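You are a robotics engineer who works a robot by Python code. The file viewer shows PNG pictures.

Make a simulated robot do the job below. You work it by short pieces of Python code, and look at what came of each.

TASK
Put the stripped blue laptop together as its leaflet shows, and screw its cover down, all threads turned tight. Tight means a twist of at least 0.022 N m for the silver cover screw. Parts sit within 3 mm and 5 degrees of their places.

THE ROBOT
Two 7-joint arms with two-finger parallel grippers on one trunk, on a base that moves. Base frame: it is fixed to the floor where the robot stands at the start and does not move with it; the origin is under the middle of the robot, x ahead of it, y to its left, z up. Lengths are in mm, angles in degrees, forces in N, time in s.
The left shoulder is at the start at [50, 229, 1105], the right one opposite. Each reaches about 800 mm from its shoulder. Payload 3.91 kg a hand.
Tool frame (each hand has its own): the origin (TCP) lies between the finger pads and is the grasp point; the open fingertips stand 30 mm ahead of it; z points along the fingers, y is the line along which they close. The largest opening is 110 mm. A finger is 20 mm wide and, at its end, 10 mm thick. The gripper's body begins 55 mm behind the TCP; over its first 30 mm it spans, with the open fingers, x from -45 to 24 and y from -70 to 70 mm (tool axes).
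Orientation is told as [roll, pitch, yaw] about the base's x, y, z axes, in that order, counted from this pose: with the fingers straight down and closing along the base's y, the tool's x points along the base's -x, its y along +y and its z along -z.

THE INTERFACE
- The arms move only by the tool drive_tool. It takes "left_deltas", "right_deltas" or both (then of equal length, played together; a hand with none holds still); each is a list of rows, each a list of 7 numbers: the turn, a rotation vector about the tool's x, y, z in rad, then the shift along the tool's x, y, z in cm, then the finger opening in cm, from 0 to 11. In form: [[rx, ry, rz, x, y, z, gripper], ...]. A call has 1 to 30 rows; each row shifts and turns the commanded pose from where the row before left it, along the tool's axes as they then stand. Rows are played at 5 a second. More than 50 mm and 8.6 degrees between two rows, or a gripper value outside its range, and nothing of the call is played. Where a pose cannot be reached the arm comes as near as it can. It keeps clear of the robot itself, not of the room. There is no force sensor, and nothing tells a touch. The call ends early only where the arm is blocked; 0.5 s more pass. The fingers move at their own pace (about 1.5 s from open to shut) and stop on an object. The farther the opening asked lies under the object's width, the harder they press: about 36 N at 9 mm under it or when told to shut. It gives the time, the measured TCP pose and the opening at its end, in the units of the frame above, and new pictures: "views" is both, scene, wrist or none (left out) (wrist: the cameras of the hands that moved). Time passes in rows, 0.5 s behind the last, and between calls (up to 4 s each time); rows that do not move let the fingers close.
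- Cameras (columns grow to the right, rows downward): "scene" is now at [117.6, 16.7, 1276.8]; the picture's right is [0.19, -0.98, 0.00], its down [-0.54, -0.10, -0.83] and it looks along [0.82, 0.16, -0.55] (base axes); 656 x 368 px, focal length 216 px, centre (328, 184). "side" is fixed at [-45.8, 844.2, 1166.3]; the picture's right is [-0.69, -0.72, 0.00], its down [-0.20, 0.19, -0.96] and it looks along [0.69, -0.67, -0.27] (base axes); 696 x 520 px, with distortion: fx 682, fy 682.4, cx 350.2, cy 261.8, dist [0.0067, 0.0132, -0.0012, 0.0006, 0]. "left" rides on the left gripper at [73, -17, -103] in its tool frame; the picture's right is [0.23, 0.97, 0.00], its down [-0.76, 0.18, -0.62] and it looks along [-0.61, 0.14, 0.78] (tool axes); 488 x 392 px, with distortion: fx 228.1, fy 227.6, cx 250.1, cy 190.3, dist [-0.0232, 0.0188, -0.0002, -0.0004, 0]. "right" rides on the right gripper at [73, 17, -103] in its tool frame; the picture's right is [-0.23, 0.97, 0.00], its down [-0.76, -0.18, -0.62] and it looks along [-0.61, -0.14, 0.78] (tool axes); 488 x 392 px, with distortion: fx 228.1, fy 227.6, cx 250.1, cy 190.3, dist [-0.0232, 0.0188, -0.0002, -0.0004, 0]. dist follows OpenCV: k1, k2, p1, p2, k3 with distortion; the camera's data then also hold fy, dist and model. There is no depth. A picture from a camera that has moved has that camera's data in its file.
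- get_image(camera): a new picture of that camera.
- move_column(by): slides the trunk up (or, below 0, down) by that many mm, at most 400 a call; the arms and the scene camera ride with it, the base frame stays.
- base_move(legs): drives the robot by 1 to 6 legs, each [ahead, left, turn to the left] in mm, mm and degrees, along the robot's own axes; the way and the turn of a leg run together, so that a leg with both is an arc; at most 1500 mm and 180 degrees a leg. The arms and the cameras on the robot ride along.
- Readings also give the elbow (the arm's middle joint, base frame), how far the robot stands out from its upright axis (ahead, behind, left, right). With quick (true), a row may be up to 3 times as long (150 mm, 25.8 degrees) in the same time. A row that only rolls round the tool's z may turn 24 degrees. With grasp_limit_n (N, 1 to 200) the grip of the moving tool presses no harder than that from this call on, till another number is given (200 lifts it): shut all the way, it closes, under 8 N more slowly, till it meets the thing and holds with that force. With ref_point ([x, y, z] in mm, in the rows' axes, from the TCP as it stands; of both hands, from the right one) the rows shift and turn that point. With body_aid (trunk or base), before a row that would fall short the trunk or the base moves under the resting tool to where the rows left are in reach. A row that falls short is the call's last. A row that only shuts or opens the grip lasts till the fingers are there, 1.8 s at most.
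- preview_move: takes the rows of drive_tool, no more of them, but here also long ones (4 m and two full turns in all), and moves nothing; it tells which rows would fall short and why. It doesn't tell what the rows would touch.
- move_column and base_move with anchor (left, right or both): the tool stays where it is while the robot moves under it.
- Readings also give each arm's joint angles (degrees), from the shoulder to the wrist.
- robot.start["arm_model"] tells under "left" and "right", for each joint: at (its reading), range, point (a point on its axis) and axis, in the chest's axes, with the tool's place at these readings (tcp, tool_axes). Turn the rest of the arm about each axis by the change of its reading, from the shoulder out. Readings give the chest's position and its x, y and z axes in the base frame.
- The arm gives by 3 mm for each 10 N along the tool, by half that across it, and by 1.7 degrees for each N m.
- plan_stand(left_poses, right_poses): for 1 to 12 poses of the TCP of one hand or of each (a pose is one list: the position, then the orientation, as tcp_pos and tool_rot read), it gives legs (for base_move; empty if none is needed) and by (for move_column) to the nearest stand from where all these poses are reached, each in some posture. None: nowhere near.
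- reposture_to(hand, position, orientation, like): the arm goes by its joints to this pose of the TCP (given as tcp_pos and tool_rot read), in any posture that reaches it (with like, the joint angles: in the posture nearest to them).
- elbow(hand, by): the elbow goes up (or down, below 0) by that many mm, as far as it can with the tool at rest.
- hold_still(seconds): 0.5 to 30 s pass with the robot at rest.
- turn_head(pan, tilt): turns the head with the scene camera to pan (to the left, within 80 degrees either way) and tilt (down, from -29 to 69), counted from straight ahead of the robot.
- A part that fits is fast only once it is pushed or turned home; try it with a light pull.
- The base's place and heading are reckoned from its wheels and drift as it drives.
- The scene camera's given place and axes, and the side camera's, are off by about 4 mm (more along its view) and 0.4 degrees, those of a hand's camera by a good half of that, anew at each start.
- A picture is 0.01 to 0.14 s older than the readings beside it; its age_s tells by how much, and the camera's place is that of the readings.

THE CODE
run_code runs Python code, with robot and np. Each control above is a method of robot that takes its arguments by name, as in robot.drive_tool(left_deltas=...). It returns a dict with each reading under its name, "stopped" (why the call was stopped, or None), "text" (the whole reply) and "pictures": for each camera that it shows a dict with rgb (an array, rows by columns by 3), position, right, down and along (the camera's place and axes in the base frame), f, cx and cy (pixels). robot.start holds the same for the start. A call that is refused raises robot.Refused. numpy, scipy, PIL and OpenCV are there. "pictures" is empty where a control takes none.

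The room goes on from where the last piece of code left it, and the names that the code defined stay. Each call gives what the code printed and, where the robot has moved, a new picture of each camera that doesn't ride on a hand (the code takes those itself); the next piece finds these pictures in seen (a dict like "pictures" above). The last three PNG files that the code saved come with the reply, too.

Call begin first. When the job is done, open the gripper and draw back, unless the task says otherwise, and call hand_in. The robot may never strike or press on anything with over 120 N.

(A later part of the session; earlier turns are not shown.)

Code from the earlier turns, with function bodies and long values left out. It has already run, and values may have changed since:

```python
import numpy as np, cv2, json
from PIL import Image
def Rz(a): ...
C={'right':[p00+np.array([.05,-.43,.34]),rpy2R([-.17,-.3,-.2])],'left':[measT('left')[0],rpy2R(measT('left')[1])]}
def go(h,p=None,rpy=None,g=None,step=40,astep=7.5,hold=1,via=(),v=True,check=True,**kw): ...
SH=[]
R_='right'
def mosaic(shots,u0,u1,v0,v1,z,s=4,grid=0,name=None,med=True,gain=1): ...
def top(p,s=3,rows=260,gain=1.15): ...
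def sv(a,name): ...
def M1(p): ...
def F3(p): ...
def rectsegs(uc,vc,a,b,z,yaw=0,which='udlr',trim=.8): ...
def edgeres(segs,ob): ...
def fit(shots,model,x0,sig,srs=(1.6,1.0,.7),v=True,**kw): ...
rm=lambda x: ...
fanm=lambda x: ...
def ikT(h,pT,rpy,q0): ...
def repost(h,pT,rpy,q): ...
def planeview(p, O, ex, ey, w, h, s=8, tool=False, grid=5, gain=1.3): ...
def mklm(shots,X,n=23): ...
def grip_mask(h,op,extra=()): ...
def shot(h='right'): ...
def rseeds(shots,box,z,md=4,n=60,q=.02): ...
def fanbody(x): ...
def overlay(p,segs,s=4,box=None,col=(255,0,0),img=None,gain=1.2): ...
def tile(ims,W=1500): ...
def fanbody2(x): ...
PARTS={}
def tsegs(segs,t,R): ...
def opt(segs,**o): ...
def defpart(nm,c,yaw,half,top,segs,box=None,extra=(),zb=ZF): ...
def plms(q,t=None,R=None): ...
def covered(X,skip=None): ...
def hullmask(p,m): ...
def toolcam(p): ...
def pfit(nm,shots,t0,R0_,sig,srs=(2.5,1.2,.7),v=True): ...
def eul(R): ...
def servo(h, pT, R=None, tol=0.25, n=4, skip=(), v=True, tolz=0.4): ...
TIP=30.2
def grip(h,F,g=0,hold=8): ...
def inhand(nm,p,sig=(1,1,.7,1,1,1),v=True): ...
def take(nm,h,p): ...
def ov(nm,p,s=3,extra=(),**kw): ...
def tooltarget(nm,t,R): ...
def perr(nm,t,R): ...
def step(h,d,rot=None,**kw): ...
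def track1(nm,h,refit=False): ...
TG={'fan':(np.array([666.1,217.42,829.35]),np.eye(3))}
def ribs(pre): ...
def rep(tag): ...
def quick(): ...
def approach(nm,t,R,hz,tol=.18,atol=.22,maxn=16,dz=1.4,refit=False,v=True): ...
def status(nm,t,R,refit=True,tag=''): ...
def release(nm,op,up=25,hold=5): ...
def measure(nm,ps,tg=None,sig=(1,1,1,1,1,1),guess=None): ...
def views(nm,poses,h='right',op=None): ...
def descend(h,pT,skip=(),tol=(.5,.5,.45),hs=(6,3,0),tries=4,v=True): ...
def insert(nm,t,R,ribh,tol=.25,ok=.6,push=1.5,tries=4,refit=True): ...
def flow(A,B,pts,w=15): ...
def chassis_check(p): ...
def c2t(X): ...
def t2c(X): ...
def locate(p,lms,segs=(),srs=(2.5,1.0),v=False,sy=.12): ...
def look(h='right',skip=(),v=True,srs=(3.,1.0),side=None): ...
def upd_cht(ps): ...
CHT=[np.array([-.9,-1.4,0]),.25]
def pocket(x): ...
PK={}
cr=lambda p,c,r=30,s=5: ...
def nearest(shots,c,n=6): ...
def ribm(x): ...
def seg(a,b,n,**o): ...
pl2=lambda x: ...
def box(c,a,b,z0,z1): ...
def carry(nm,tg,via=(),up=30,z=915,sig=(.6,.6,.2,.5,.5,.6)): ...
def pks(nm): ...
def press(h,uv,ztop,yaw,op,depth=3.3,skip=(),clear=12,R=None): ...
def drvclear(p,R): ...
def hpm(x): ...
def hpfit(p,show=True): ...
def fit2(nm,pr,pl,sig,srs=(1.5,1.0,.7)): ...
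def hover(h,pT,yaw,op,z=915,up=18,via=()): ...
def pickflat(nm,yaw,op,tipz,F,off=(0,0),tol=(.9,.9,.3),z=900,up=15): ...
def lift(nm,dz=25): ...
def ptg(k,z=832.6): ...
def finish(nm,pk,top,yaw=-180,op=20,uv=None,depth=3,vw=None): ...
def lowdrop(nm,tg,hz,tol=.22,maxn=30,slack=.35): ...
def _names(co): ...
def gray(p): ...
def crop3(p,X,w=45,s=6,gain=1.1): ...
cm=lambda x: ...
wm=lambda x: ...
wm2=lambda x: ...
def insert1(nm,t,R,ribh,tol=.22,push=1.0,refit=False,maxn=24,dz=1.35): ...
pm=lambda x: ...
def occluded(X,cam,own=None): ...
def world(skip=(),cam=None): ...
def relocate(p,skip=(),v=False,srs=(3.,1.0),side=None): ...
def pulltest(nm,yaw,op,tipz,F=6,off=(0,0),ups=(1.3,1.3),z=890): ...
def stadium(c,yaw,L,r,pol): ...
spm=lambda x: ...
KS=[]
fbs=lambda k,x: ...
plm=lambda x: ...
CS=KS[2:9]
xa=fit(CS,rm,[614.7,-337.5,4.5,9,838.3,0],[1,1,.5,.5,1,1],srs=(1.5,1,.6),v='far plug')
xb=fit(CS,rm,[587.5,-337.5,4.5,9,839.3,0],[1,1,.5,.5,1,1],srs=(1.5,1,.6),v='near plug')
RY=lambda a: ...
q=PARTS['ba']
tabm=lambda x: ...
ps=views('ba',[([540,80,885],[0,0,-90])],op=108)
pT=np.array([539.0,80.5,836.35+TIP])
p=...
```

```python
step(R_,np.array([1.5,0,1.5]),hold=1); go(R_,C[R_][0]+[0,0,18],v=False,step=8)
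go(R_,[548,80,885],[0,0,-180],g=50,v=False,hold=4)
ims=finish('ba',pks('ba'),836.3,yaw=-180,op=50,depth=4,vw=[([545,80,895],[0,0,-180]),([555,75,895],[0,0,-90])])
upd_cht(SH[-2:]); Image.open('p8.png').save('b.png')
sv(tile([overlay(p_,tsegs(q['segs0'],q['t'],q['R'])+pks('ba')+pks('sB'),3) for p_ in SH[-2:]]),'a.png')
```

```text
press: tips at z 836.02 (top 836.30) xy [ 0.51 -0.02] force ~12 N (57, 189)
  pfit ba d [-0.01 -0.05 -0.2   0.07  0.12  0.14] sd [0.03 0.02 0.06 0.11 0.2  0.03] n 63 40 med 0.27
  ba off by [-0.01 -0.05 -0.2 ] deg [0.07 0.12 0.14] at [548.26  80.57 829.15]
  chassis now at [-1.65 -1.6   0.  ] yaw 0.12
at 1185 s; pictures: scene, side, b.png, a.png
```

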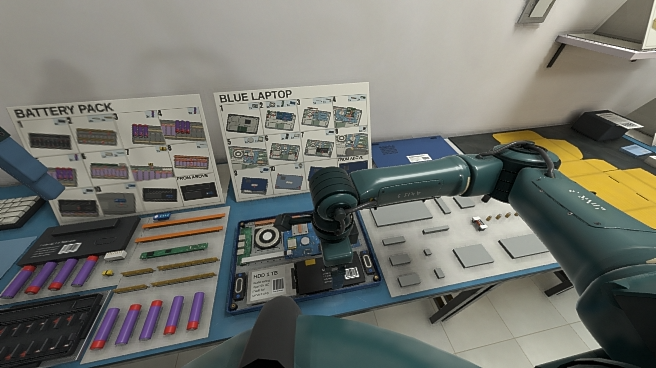

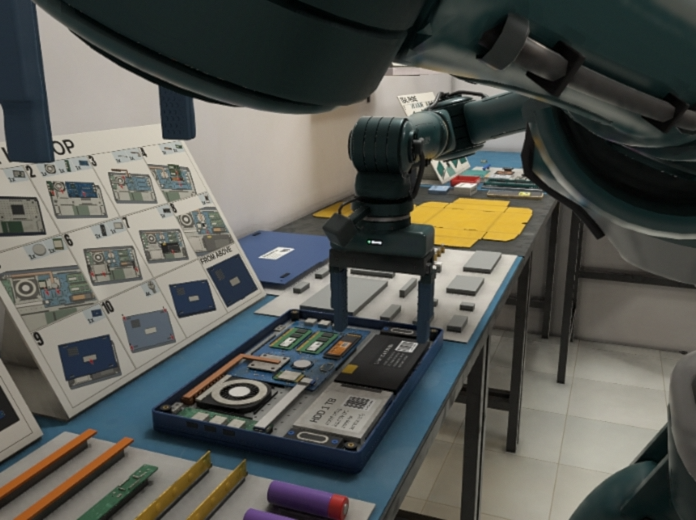

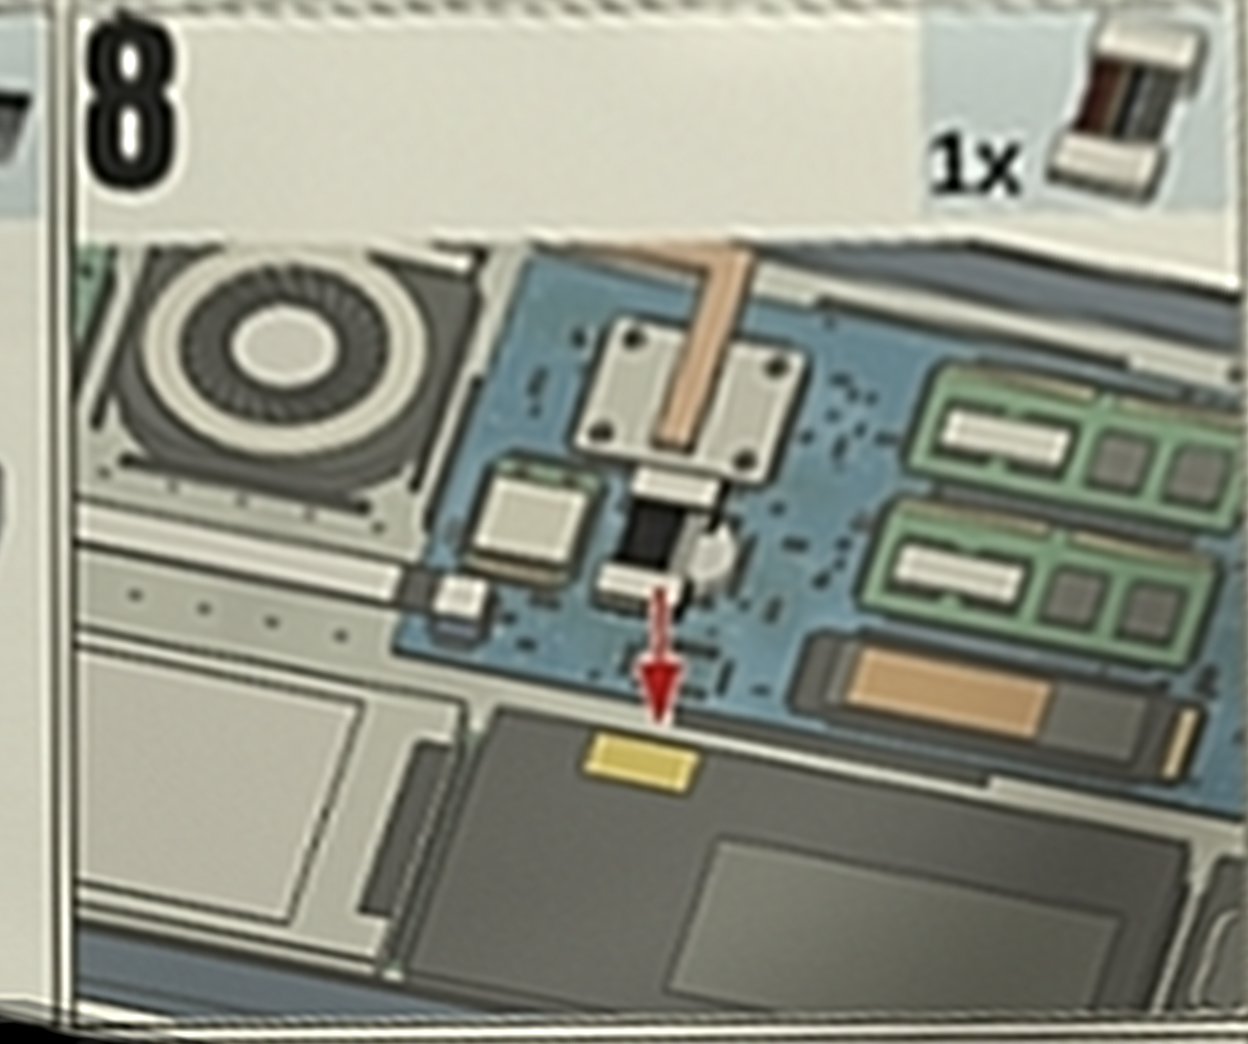

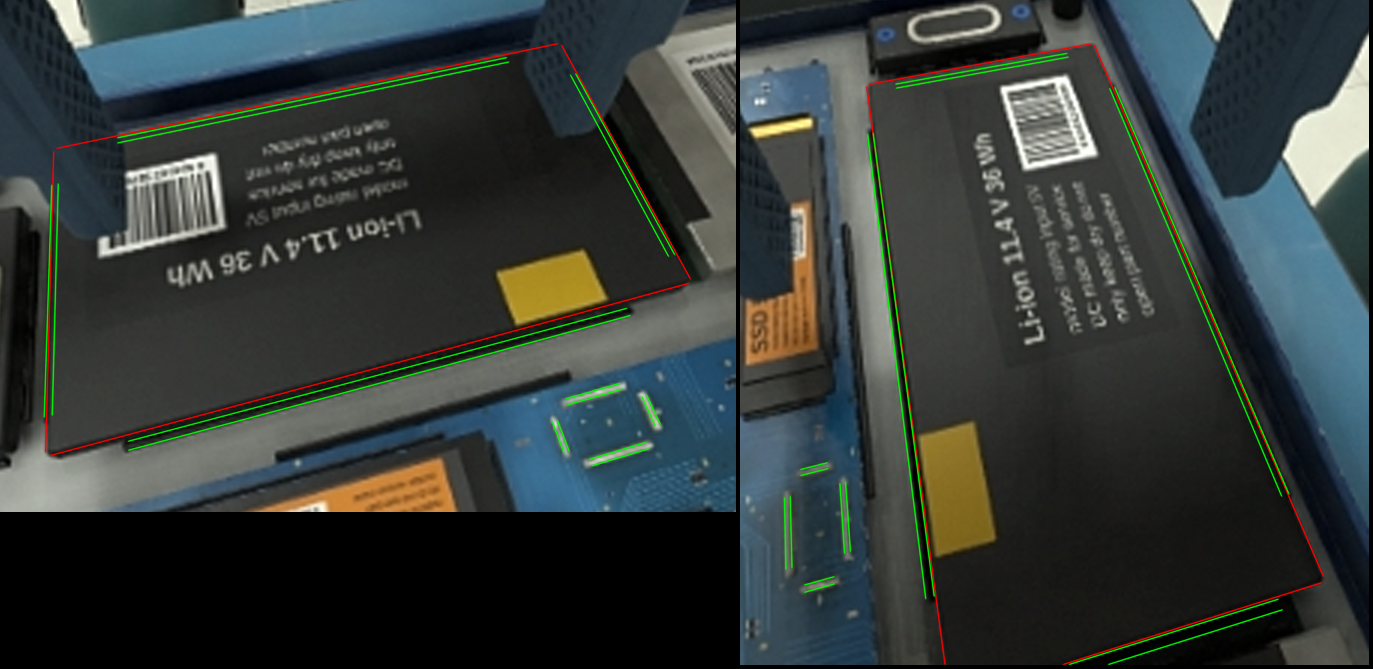

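```python
ims=[planeview(p_,[625,-327.85,842],[-1,0,0],[0,0,-1],50,20,s=14,grid=2,gain=1.2) for p_ in (KS[2],KS[5],KS[6])]
ims+=[planeview(KS[4],[618.95,-350,842],[0,1,0],[0,0,-1],26,20,s=14,grid=2,gain=1.1),planeview(KS[7],[582.65,-324,842],[0,-1,0],[0,0,-1],26,20,s=14,grid=2,gain=1.1)]
sv(tile(ims),'a.png')
```

```text
at 1185 s; pictures: a.png
```

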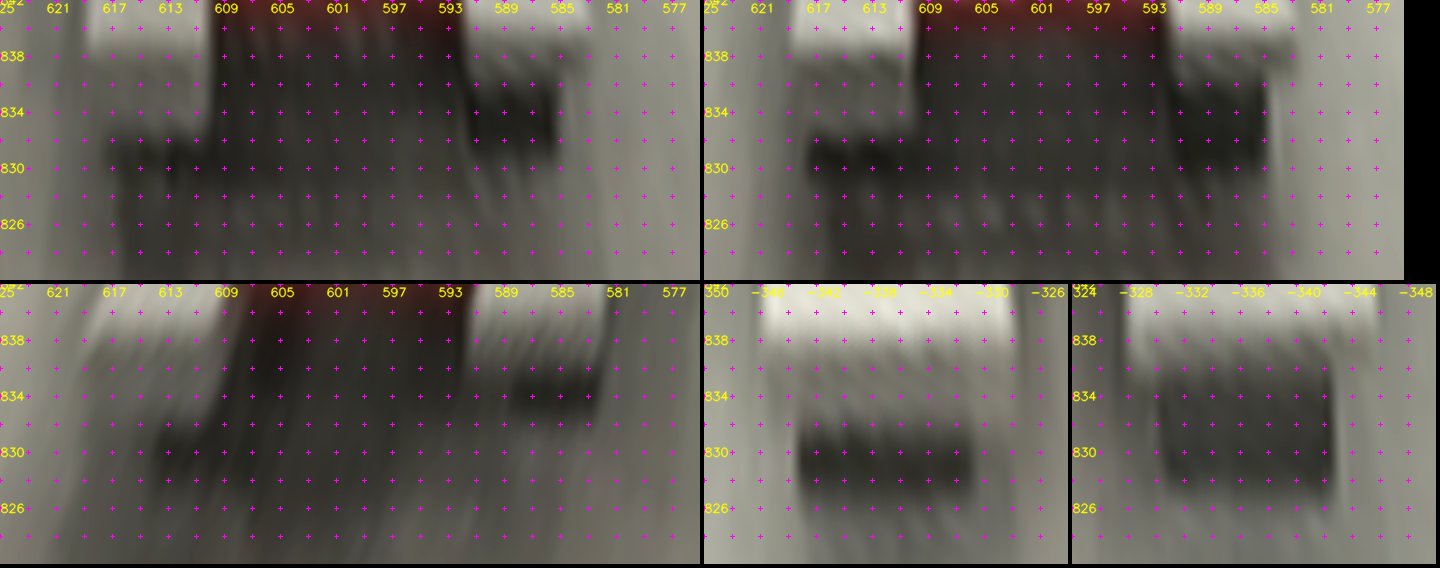

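```python
_t=np.array([(xa[0]+xb[0])/2,(xa[1]+xb[1])/2,831.9]); _R=Rz(.15)
_sg=rectsegs(*xa[:5],.15)+rectsegs(*xb[:5],.15)
PARTS['cab']=dict(t=_t.copy(),R=_R.copy(),half=(18.2,9),top=7.5,lms=[],segs=tsegs(opt(_sg,pol=-1,occ=False),-_R.T@_t,_R.T),held=None)
measure('cab',CS,sig=(1,1,1,1,1,1)); PARTS['cab']['t']=_t.copy(); PARTS['cab']['R']=_R.copy()
_R2=Rz(-.05); TG['cab']=(np.array([PK['sB'][0],PK['sB'][1],832.6])-_R2@[(xa[0]-xb[0])/2,0,0],_R2); print(TG['cab'][0])
pT=np.array([_t[0]+.25,_t[1],836.05+TIP])
hover(R_,pT,-89.85,44,z=900,up=16); p=look(R_)
p=descend(R_,pT,tol=(.9,.7,.3),tries=7,hs=(7,3,0)); print(p['tp']-pT)
take('cab',R_,p); grip(R_,10); p2=lift('cab',20)
```

```text
pfit cab d [-0.02 -0.01 -0.09  0.32 -0.2  -0.05] sd [0.03 0.06 0.06 0.44 0.24 0.12] n 0 196 med 0.32
[591.61 120.64 832.6 ]
r cmd [ 601.1 -336.8  882.3] [  0.    0.  -89.9] err [-0.8 -1.3  2. ] [-0.5  -0.1   0.02] open 44.4 J [ 69  86 -83 103 -95  76 -74] t 1188.1
  loc mat [ 600.73 -337.22  884.16] -prior [0.16 0.37 0.68] [-0.01 -0.02  0.  ] sd [0.08 0.12 0.14] n (8, 71) med 0.21
  descend e [-0.11  0.13  0.32] n (7, 69) [  0.07  -0.29 -89.81]
  descend e [-0.83 -0.14  0.43] n (8, 70) [  0.07  -0.29 -89.81]
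  descend e [ 0.01  0.47 -0.06] n (7, 68) [  0.07  -0.3  -89.81]
[-0.01 -0.47  0.06]
  expected [ 0.65 -0.27 34.41]
  grip: opening 36.0
  pfit cab d [ 0.08 -0.2   0.    0.   -0.   -0.01] sd [0.07 0.17 0.08 0.1  0.1  0.44] n 0 12 med 0.21
  in hand [ 0.45 -0.2  34.41] world [ 600.82 -336.85  831.95] [ 0.01 -0.01  0.07]
  pfit cab d [ 0.01 -0.55  0.01  0.   -0.    0.01] sd [0.09 0.19 0.05 0.1  0.1  0.29] n 0 12 med 0.84
  in hand [-0.1  -0.19 34.4 ] world [ 600.9  -336.94  853.13] [ 0.02 -0.01  0.07]
  opening 36.0
at 1197 s; pictures: scene, side, a.png
```

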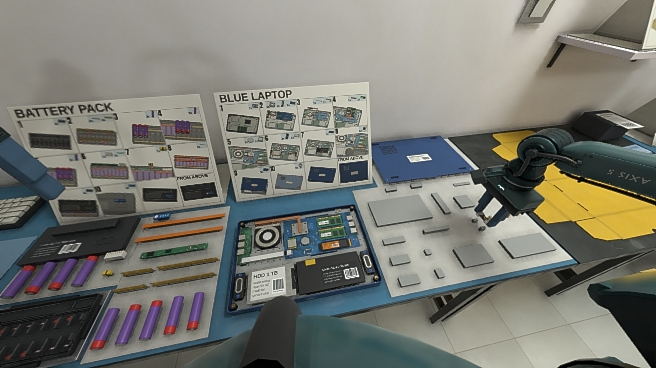

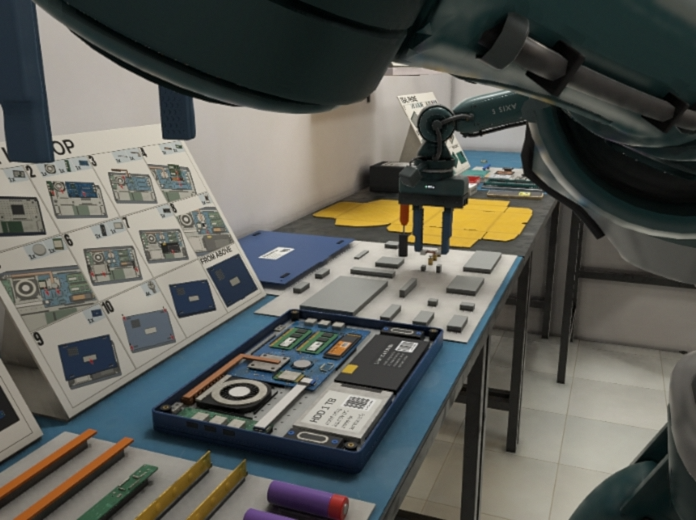

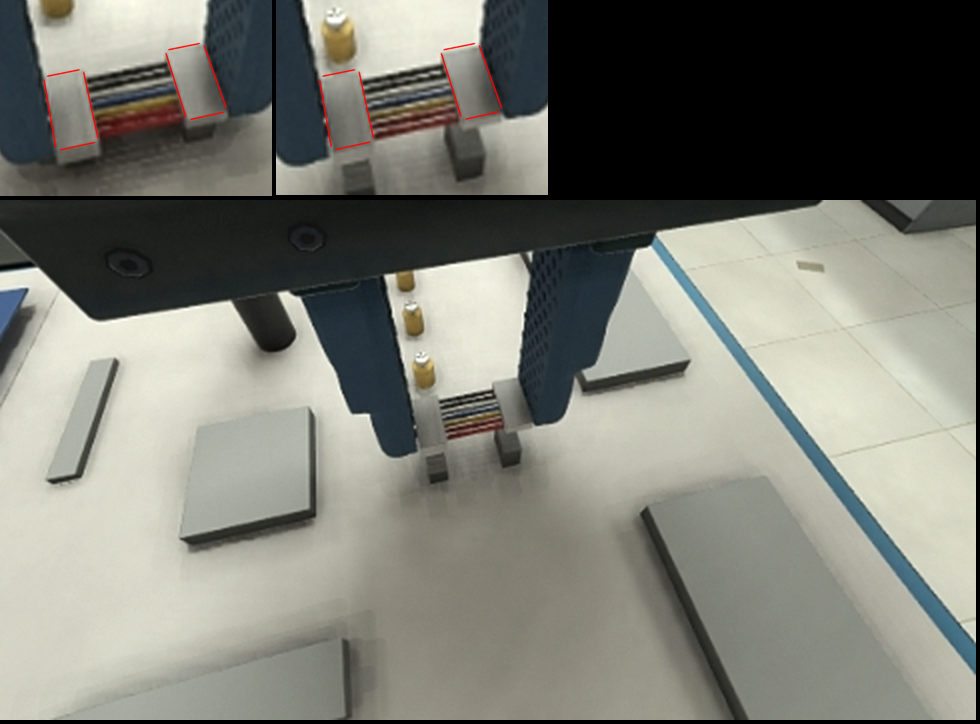

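```python
q=PARTS['cab']; q['gt'][0]=.5
p=carry('cab',TG['cab'],up=14,z=900,sig=(.1,.4,.05,.1,.1,.3))
sv(tile([ov('cab',p,6,pks('sB')),top(p,2)]),'a.png')
```

```text
r cmd [590.1 118.7 881. ] [  0.1  -0.3 -89.9] err [-1.9 -1.8 -2. ] [-0.2  -0.04  0.06] open 36.0 J [  74   20  -90  110 -106   90   -1] t 1200.3
  loc ch [590.06 119.15 878.29] -prior [-0.56 -0.08 -1.51] [-0.   -0.06  0.03] sd [0.06 0.05 0.06] n (39, 231) med 0.50
  pfit cab d [ 0.02  0.02 -0.    0.01  0.    0.06] sd [0.06 0.14 0.05 0.1  0.1  0.27] n 0 14 med 0.57
  in hand [ 0.52 -0.18 34.4 ] world [589.98 119.42 843.89] [-0.11 -0.08  0.07]
at 1200 s; pictures: scene, side, a.png
```

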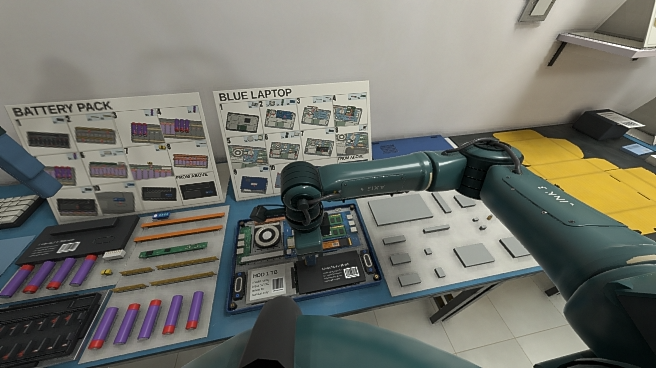

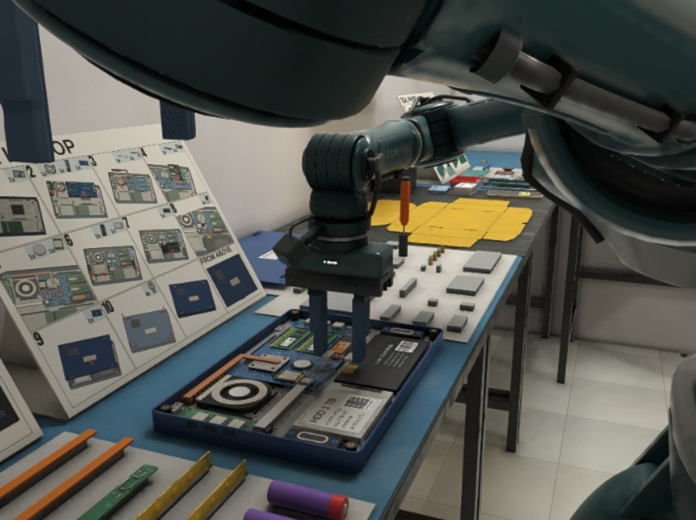

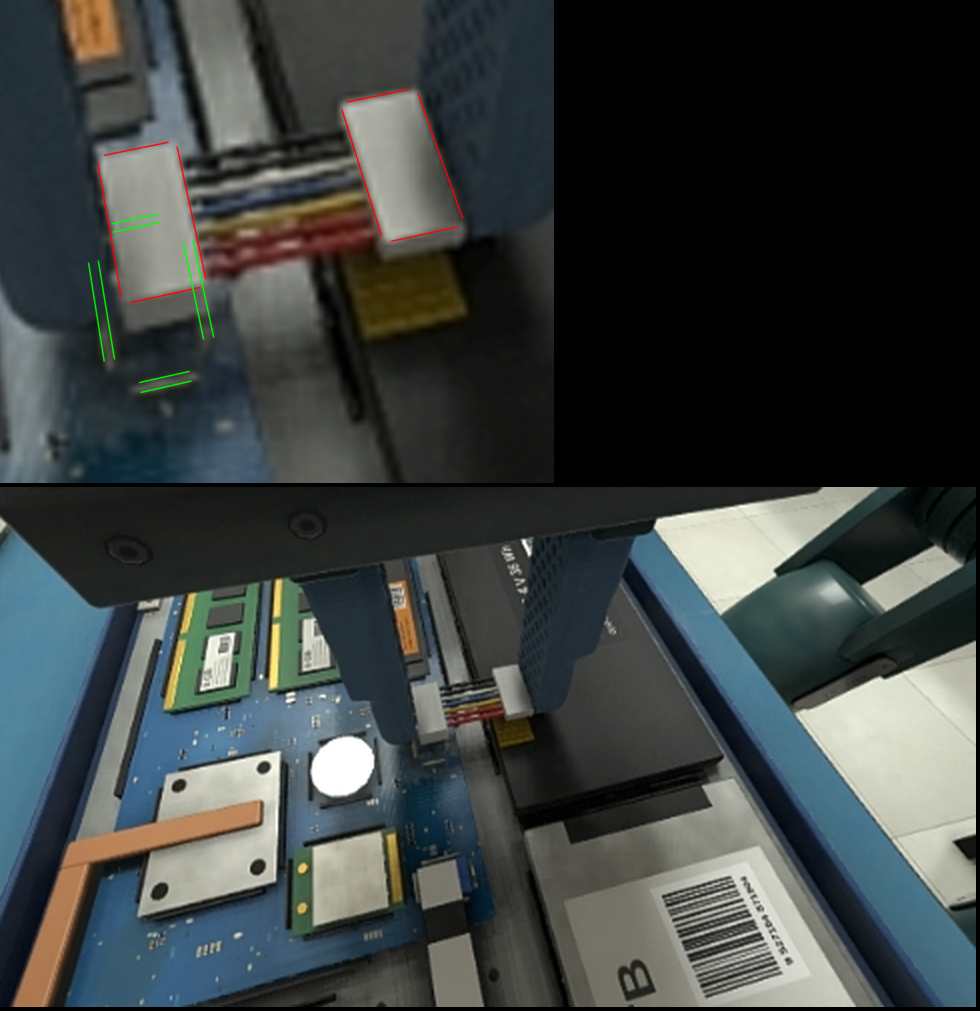

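```python
p,e=insert1('cab',*TG['cab'],2.1,tol=.3,push=1.5,maxn=24)
sv(tile([ov('cab',p,6,pks('sB')),top(p,2)]),'a.png')
```

```text
start above 3.58 e [-0.08  0.05] a [-0.15  0.13  0.21] n (34, 213) sd [0.05 0.04 0.06]
   above 2.57 e [-0.21  0.16] a [-0.11  0.13  0.23] act-cmd [ 1.21  1.34 -1.71] gt [ 0.52 -0.18 34.4 ] op 36.0
   above 0.96 e [-0.27  0.17] a [-0.12  0.13  0.23] act-cmd [ 1.27  1.31 -1.96] gt [ 0.52 -0.18 34.4 ] op 36.0
   above 0.18 e [-0.08  0.49] a [-0.22  0.13  0.15] act-cmd [ 1.09  0.93 -1.4 ] gt [ 0.52 -0.18 34.4 ] op 36.0
   above -0.20 e [-0.02  0.01] a [-0.16  0.11  0.17] act-cmd [ 1.04  1.46 -0.43] gt [ 0.52 -0.18 34.4 ] op 36.0
at 1215 s; pictures: scene, side, a.png
```

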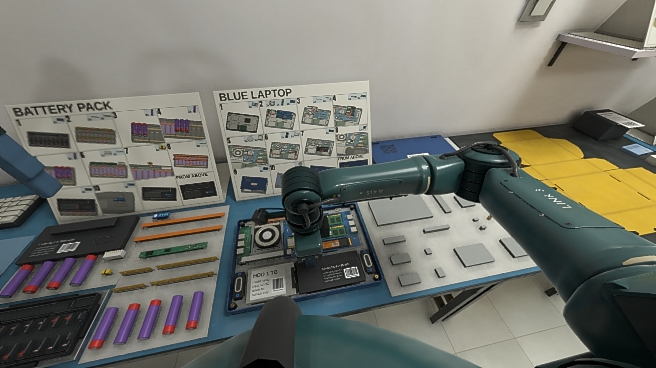

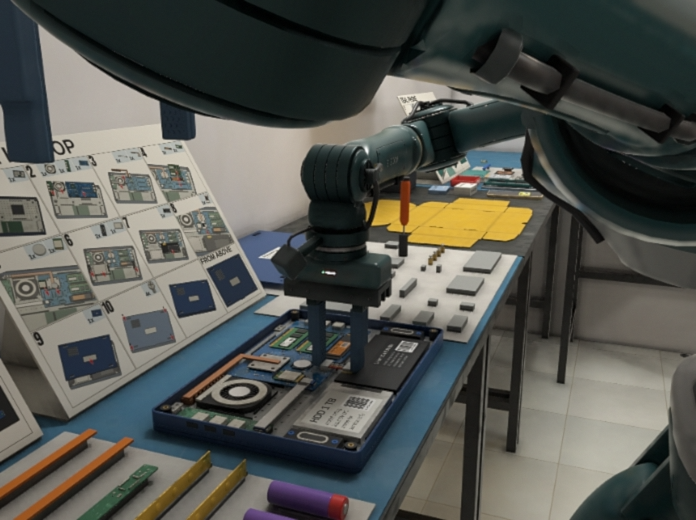

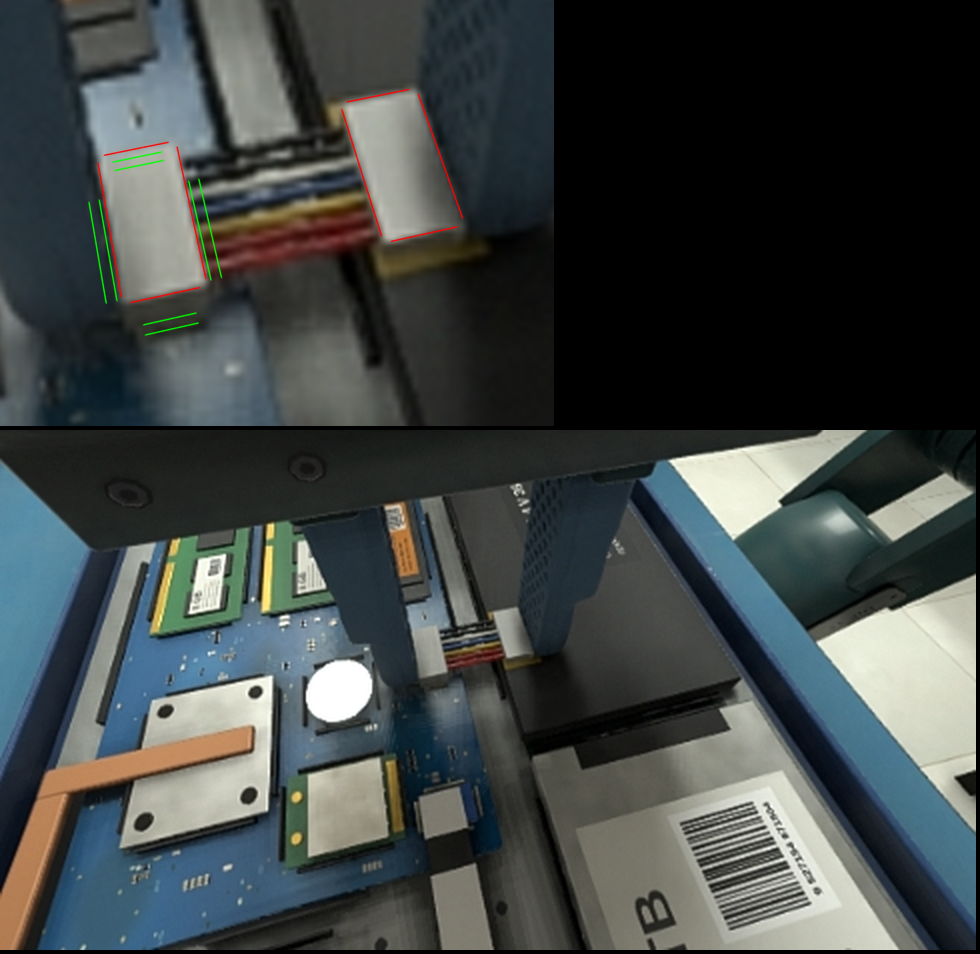

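```python
step(R_,np.array([0,0,1.3]),hold=1)
release('cab',42,up=18)
press(R_,[607.5,120.6],839.0,-90,0,depth=3.5,skip=('cab',))
press(R_,[575.5,120.6],839.9,-90,0,depth=2.8,skip=('cab',))
ps=views('cab',[([591,110,882],[0,0,-90]),([582,120,882],[0,0,-180])],op=90); measure('cab',ps,TG['cab'],guess=TG['cab'])
sv(tile([ov('cab',p_,5,pks('sB')) for p_ in ps]),'a.png')
pulltest('cab',-90,43,836.9,F=5,off=(.2,0),ups=(1.2,1.0))
```

```text
press: tips at z 838.84 (top 839.00) xy [0.3  0.85] force ~11 N (55, 220)
  press: tips at z 839.68 (top 839.90) xy [-0.68  0.59] force ~9 N (46, 214)
  pfit cab d [-0.13  0.17  0.12  0.34  0.99 -0.44] sd [0.07 0.11 0.14 0.72 0.43 0.24] n 0 56 med 0.32
  cab off by [-0.13  0.17  0.12] deg [ 0.34  0.99 -0.44] at [591.48 120.82 832.72]
r cmd [590.1 119.2 881.1] [ -0.   -0.  -89.9] err [ 0.9  0.3 -1.6] [-0.5   0.2  -0.15] open 43.3 J [  73   20  -90  109 -107   90   -1] t 1235.4
  grip: opening 36.2
   gripped part moved [ 0.02  0.   -0.18] tool [591.72 121.27 867.12] act-cmd [ 1.75  1.09 -1.91] op 36.2
   up 1.2 part moved [ 0.    0.01 -0.16] tool [591.69 121.28 867.13] act-cmd [ 1.72  1.11 -3.1 ] op 36.2
   up 1.0 part moved [ 0.02  0.   -0.12] tool [591.69 121.27 867.25] act-cmd [ 1.72  1.1  -3.98] op 36.2
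   back part moved [ 0.01  0.01 -0.21] tool [591.63 121.24 867.21] act-cmd [ 1.66  1.07 -1.32] op 36.2
at 1244 s; pictures: scene, side, a.png
```

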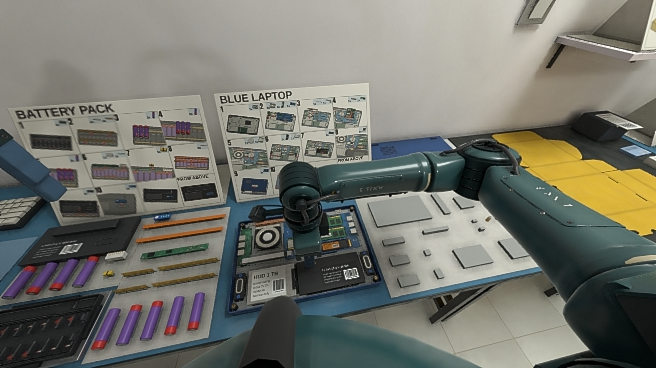

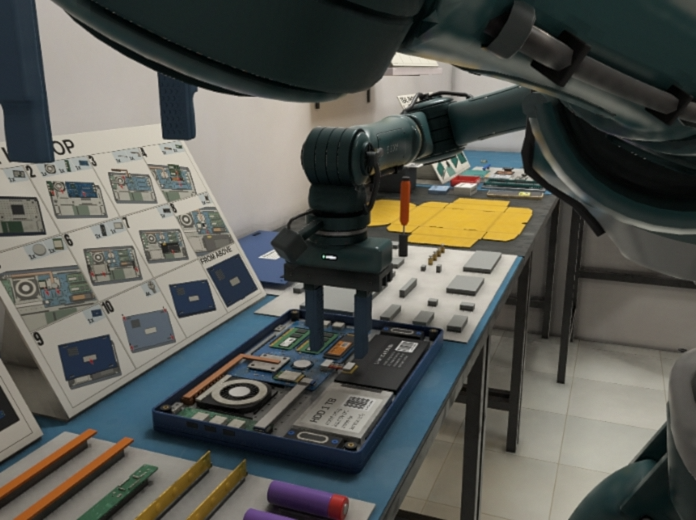

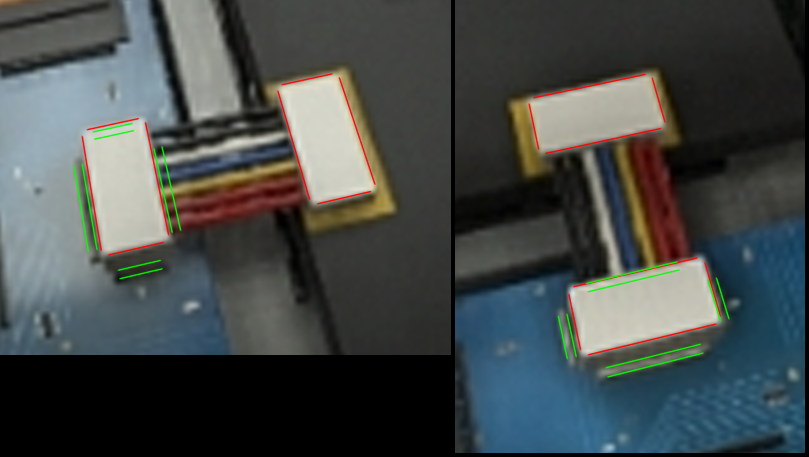

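```python
RS=[]
route=[([560,130,900],-90),([545,20,890],-90),([525,-10,885],-135),([525,-10,885],-180),([600,-20,890],-180),([690,-10,890],-180),([700,-10,885],-135),([700,-5,885],-90),([700,-5,885],-45),([700,0,885],0),([700,130,890],0),([700,265,885],0),([700,270,885],-45),([700,270,885],-90),([690,275,890],-135),([680,275,890],-180),([600,280,890],-180),([525,280,885],-180),([520,280,885],-135),([525,275,885],-90),([610,275,890],-90),([680,130,890],-180),([520,130,890],-180)]
for pp,y in route:
    try: go(R_,pp,[0,0,y],g=100,hold=2,v=False); RS.append(look(R_,side='ch',v=False)); print(pp,y,RS[-1]['n'],RS[-1]['sd'].round(2),end='; ')
    except RuntimeError as ex: print(pp,y,str(ex)[:80])
upd_cht(RS)
sv(mosaic(RS,490,735,-40,305,836,4.2,grid=0),'a.png'); Image.open('p9.png').save('b.png'); Image.open('p10.png').save('c.png')
```

```text
[560, 130, 900] -90 (61, 236) [0.06 0.06 0.06]; [545, 20, 890] -90 (63, 142) [0.05 0.06 0.07]; [525, -10, 885] -135 (30, 47) [0.09 0.08 0.12]; [525, -10, 885] -180 (41, 126) [0.09 0.05 0.12]; [600, -20, 890] -180 (98, 288) [0.05 0.04 0.07]; [690, -10, 890] -180 (41, 217) [0.11 0.05 0.16]; [700, -10, 885] -135 (66, 254) [0.06 0.06 0.12]; [700, -5, 885] -90 (60, 205) [0.04 0.07 0.11]; [700, -5, 885] -45 (30, 166) [0.07 0.09 0.12]; [700, 0, 885] 0 (38, 182) [0.08 0.06 0.12]; [700, 130, 890] 0 (69, 428) [0.05 0.04 0.04]; [700, 265, 885] 0 (40, 333) [0.06 0.04 0.11]; [700, 270, 885] -45 (57, 261) [0.05 0.05 0.09]; [700, 270, 885] -90 (22, 162) [0.06 0.11 0.17]; [690, 275, 890] -135 (19, 128) [0.11 0.09 0.18]; [680, 275, 890] -180 (25, 247) [0.09 0.07 0.14]; [600, 280, 890] -180 (33, 216) [0.06 0.06 0.1 ]; [525, 280, 885] -180 (30, 61) [0.09 0.07 0.14]; [520, 280, 885] -135 (10, 117) [0.1  0.08 0.18]; [525, 275, 885] -90 (30, 108) [0.07 0.1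  0.13]; [610, 275, 890] -90 (39, 144) [0.09 0.07 0.09]; [680, 130, 890] -180 (66, 374) [0.05 0.05 0.05]; [520, 130, 890] -180 (67, 108) [0.06 0.04 0.05];   chassis now at [-1.4 -1.1  0. ] yaw 0.19
at 1282 s; pictures: scene, side, a.png, b.png, c.png
```

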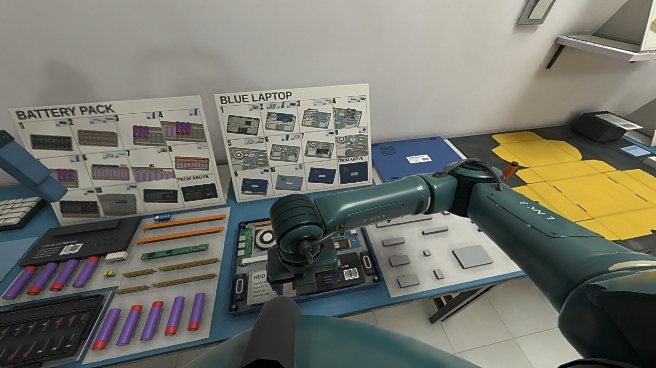

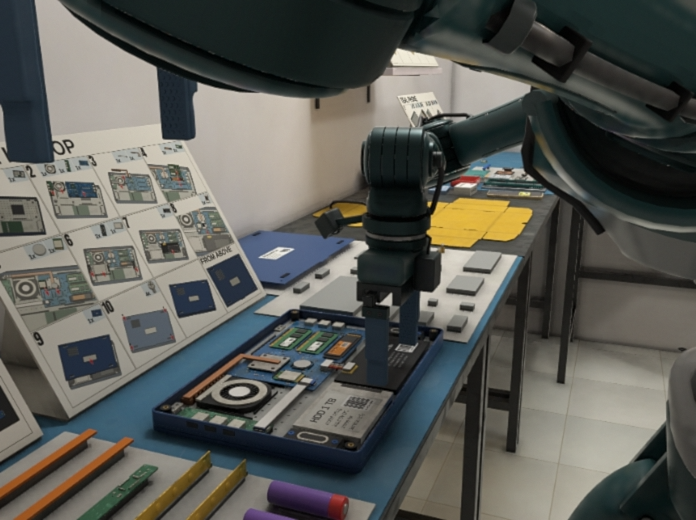

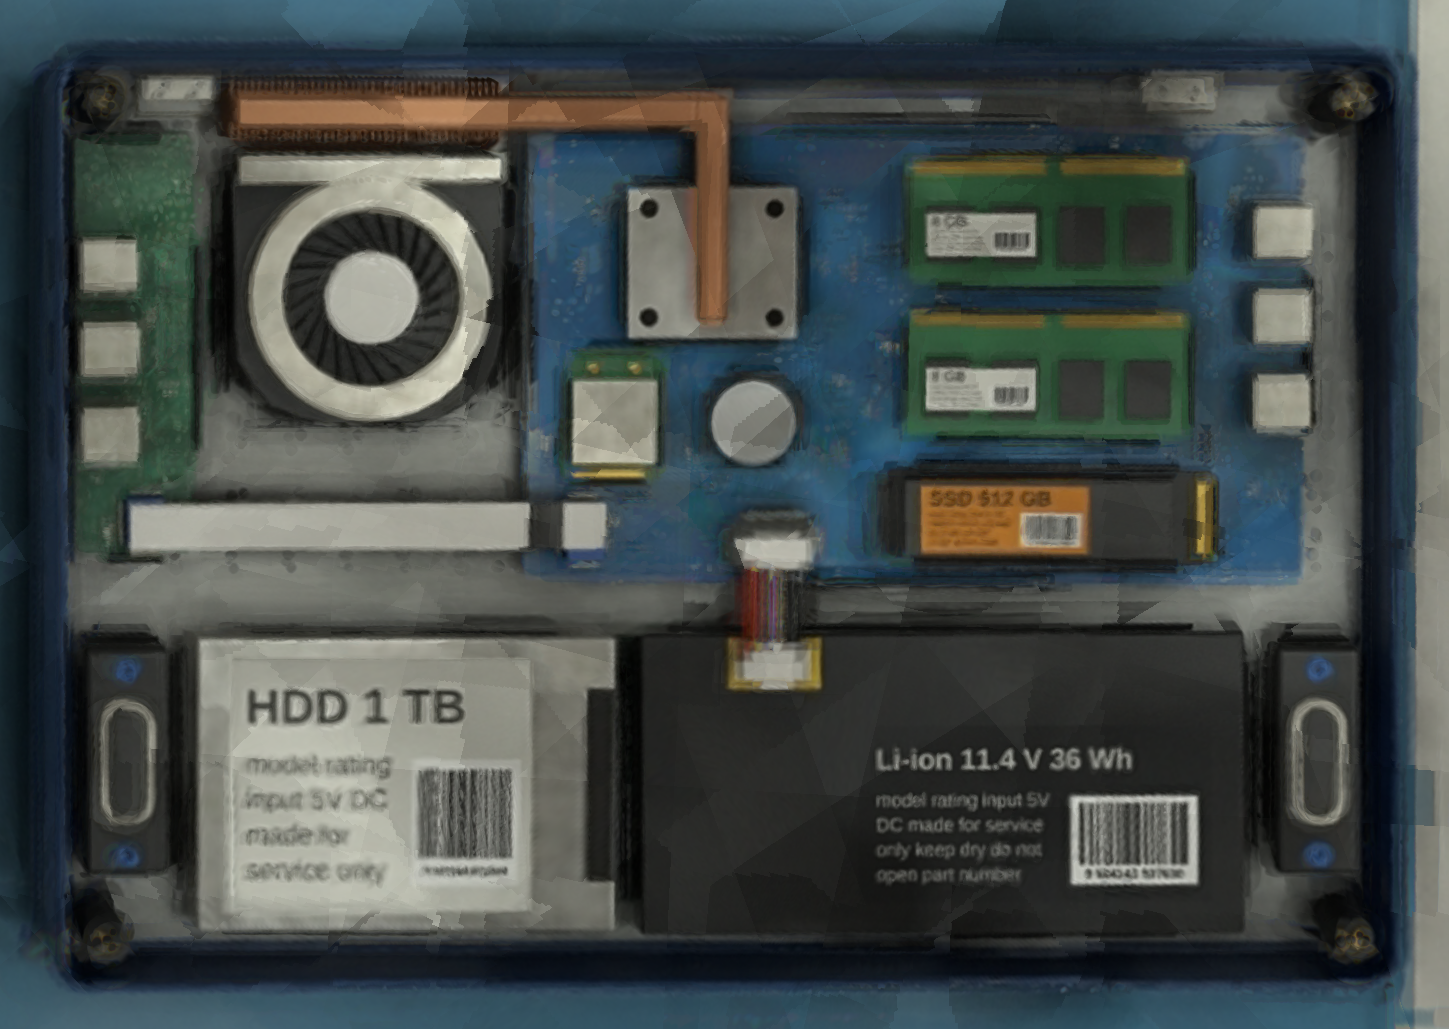

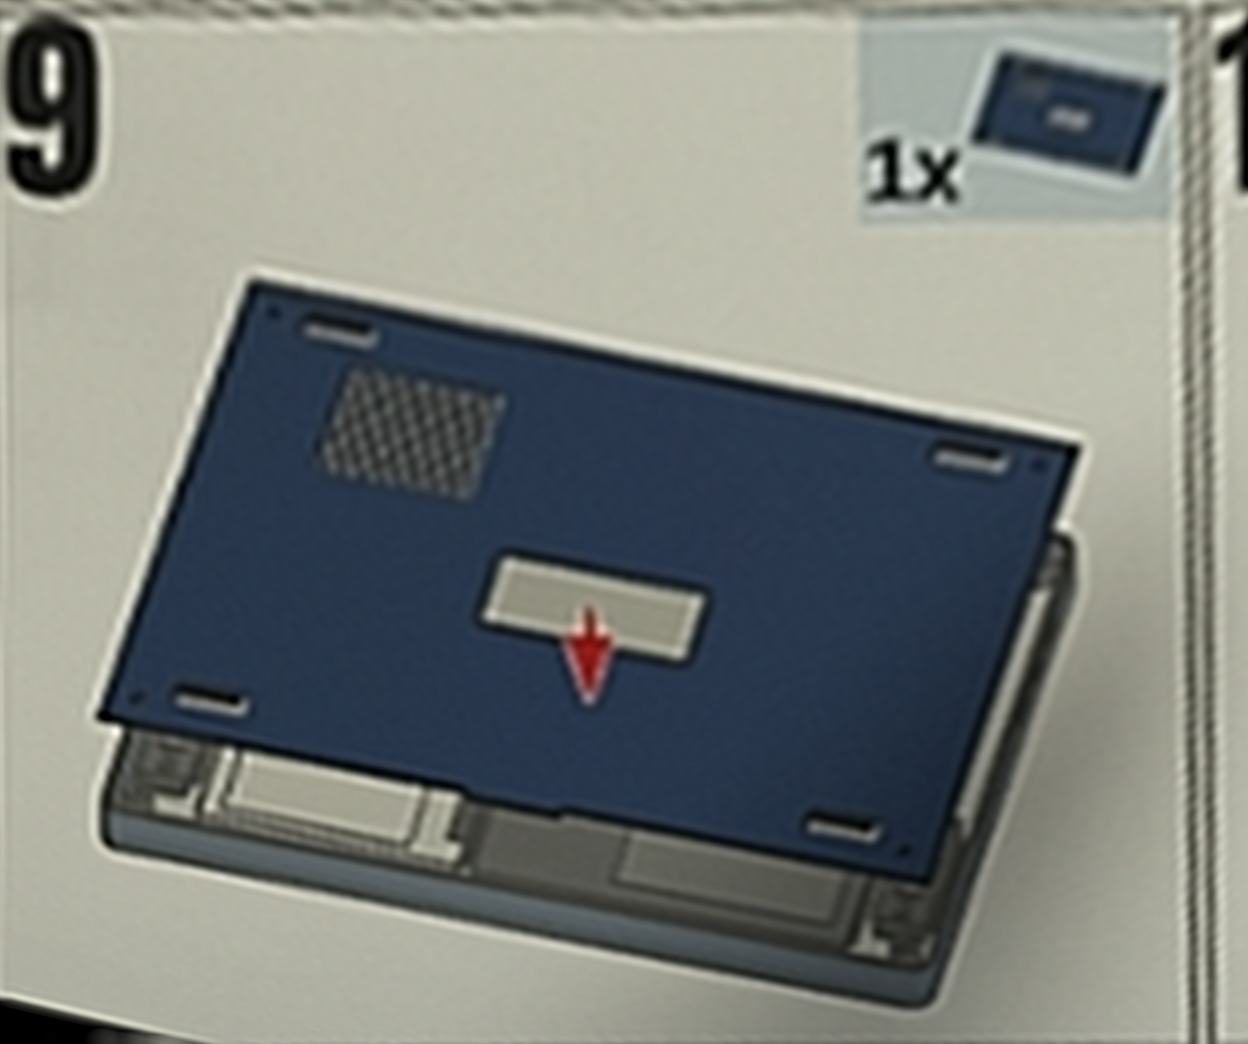

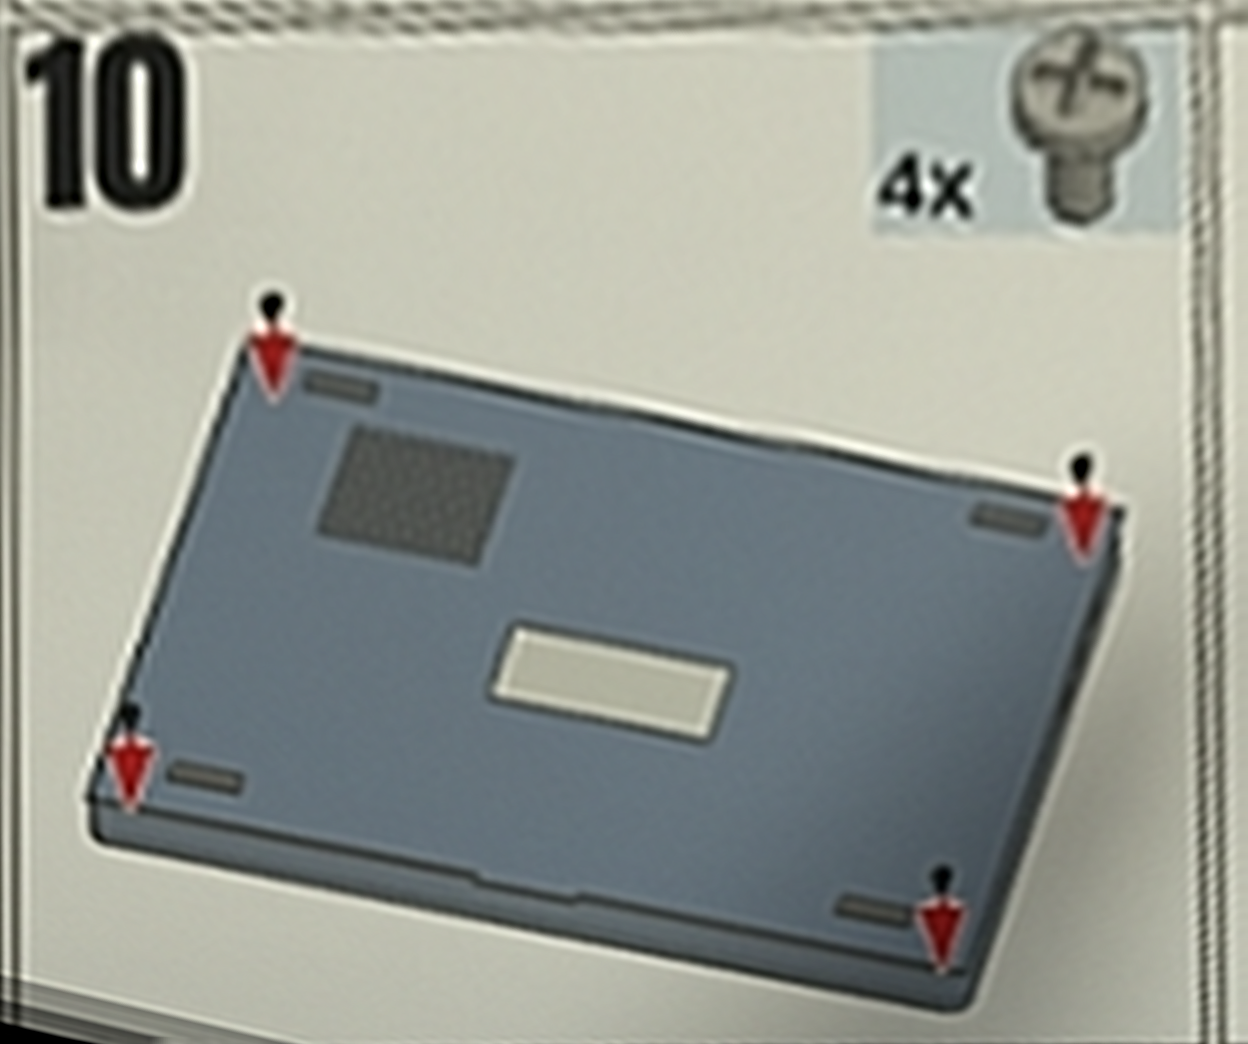

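```python
for nm,q in PARTS.items(): print(nm,q['t'].round(2),eul(q['R']).round(2),np.round(q['half'],1),round(q['top'],1),len(q['lms']),len(q['segs']),q.get('boxes'))
for nm in ['fan','io','mb','rib','hp','r1','r2']:
    q=PARTS[nm]; near=sorted(RS,key=lambda p_:np.linalg.norm(p_['pos'][:2]-q['t'][:2]+.35*(p_['tp'][:2]-p_['pos'][:2])))[:6]
    t,R=pfit(nm,near,q['t'],q['R'],(1,1,1,1,1,1),srs=(1.2,.7))
```

```text
fan [666.1  217.45 829.35] [0. 0. 0.] [32 32] 8.6 5 60 None
mb [650.24  85.59 831.06] [-0.13  0.14 -0.17] [54. 92.] 7.5 72 16 None
io [652.15 272.3  831.15] [0.  0.  0.1] [50.  14.1] 7.5 15 16 None
hd [548.44 208.17 829.27] [ 0.18 -0.24  0.08] [34.3 49.6] 7.3 28 0 None
ba [548.26  80.57 829.15] [0.07 0.12 0.16] [35.9 71.9] 7.2 33 4 None
r1 [644.95  55.53 832.55] [-0.04  0.3  -0.17] [14.9 34. ] 2.8 14 12 None
r2 [681.91  55.37 832.55] [ 0.1   0.63 -0.21] [14.9 34. ] 2.8 10 12 None
ssd [611.1   55.9  832.52] [ 0.17 -0.01 -0.17] [11.  39.8] 2.8 11 0 None
sp1 [554.23 275.41 829.59] [-0.21 -1.22 90.15] [10 27] 8.8 2 24 None
sp2 [554.37  -8.28 829.25] [-0.45 -0.45 90.01] [10 27] 8.8 2 24 None
rib [609.96 218.05 832.73] [-0.01  0.12  0.07] [ 5.5 56.5] 4.4 0 7 [((-8.5, -56.7, 0), (6, 56.7, 4.4))]
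hp [672.3  135.48 833.96] [-0.17 -0.08 -0.08] [18 20] 4.7 0 40 [((-18, -20, 0), (18, 20, 2)), ((-14, -3.5, 1), (39.5, 3.5, 4.7)), ((32.5, -3.5, 1), (39.5, 115, 4.7)), ((30, 52, -4), (42, 115, 4.7))]
coin [634.32 125.63 832.6 ] [0. 0. 0.] [10 10] 3.2 0 24 None
wifi [635.18 158.53 832.89] [-0.23  0.46 -0.24] [15 11] 2.6 2 4 None
cab [591.48 120.82 832.72] [ 0.33  0.99 -0.49] [18.2  9. ] 7.5 0 8 None
  pfit fan d [ 0.01  0.02 -0.12  0.13 -0.5   0.07] sd [0.02 0.02 0.04 0.1  0.12 0.11] n 9 453 med 0.54
  pfit io d [0.01 0.02 0.11 0.51 0.23 0.22] sd [0.01 0.02 0.03 0.14 0.07 0.04] n 58 449 med 0.46
  pfit mb d [-0.01 -0.05  0.01  0.13 -0.08 -0.01] sd [0.01 0.02 0.02 0.02 0.04 0.01] n 111 471 med 0.45
  pfit rib d [-0.02 -0.05  0.11  0.2  -0.14 -0.06] sd [0.04 0.06 0.06 0.1  0.52 0.04] n 0 201 med 0.31
  pfit hp d [-0.04 -0.05  0.07  0.25  0.66 -0.02] sd [0.03 0.03 0.06 0.07 0.15 0.03] n 0 250 med 0.36
  pfit r1 d [ 0.02 -0.03  0.    0.04 -0.57  0.03] sd [0.01 0.02 0.03 0.08 0.23 0.04] n 56 254 med 0.36
  pfit r2 d [ 0.05  0.01  0.11 -0.09 -0.81  0.11] sd [0.02 0.02 0.04 0.09 0.23 0.05] n 42 250 med 0.40
at 1282 s; pictures: none, as the robot has not moved
```

```python
go(R_,[600,180,890],[0,0,-180],v=False)
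print('fan'); pulltest('fan',-180,71,834.2,F=6,off=(0,-.2),ups=(1.2,1.0))
print('hp'); pulltest('hp',-180,47,834.9,F=6,off=(0,-.2),ups=(1.2,.8))
print('rib'); pulltest('rib',-90,20,834.3,F=5,off=(.2,7),ups=(1.2,.8))
```

```text
fan
r cmd [664.4 216.3 878.4] [   0.     0.  -179.8] err [-1.4  1.8 -2.3] [-0.2  -0.    0.18] open 70.5 J [  72   -1  -85   77 -109   91   76] t 1285.0
  grip: opening 63.7
   gripped part moved [0.1  0.04 0.07] tool [665.97 217.53 864.49] act-cmd [ 0.93  0.6  -1.64] op 63.7
   up 1.2 part moved [0.11 0.04 0.08] tool [665.97 217.53 864.5 ] act-cmd [ 0.93  0.6  -2.84] op 63.7
   up 1.0 part moved [0.11 0.04 0.09] tool [665.96 217.52 864.49] act-cmd [ 0.92  0.59 -3.85] op 63.7
   back part moved [0.11 0.05 0.08] tool [665.96 217.54 864.49] act-cmd [ 0.92  0.61 -1.15] op 63.7
hp
r cmd [670.9 134.4 879.1] [   0.     0.  -179.8] err [-0.1  0.3 -2.9] [-0.4   0.2   0.28] open 47.2 J [  71   14  -84   89 -108   91   74] t 1295.5
  grip: opening 6.9
   gripped part moved [-0.06 -0.06 -0.47] tool [671.9  135.44 865.94] act-cmd [ 0.41  1.2  -1.07] op 6.9
   up 1.2 part moved [-0.06 -0.05 -0.42] tool [671.91 135.45 865.96] act-cmd [ 0.42  1.21 -2.25] op 6.9
   up 0.8 part moved [-0.07 -0.06 -0.42] tool [671.9  135.44 865.96] act-cmd [ 0.41  1.2  -3.04] op 6.9
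   back part moved [-0.07 -0.05 -0.42] tool [671.9  135.45 865.95] act-cmd [ 0.41  1.21 -0.55] op 6.9
rib
r cmd [608.5 223.9 878.5] [  0.    0.  -89.8] err [-1.4  1.6 -1.7] [-0.2   0.1  -0.02] open 19.3 J [  76    0  -93   88 -104   87   -2] t 1311.6
  grip: opening 10.3
   gripped part moved [-0.04 -0.01  0.52] tool [609.97 224.67 865.04] act-cmd [ 1.45  1.78 -1.59] op 10.3
   up 1.2 part moved [-0.02 -0.03  0.58] tool [610.03 224.64 865.23] act-cmd [ 1.51  1.75 -2.59] op 10.3
   up 0.8 part moved [ 0.   -0.04  0.54] tool [610.07 224.63 865.24] act-cmd [ 1.55  1.74 -3.38] op 10.3
   back part moved [ 0.03 -0.03  0.22] tool [610.1  224.72 865.01] act-cmd [ 1.58  1.83 -1.12] op 10.3
at 1321 s; pictures: scene, side
```

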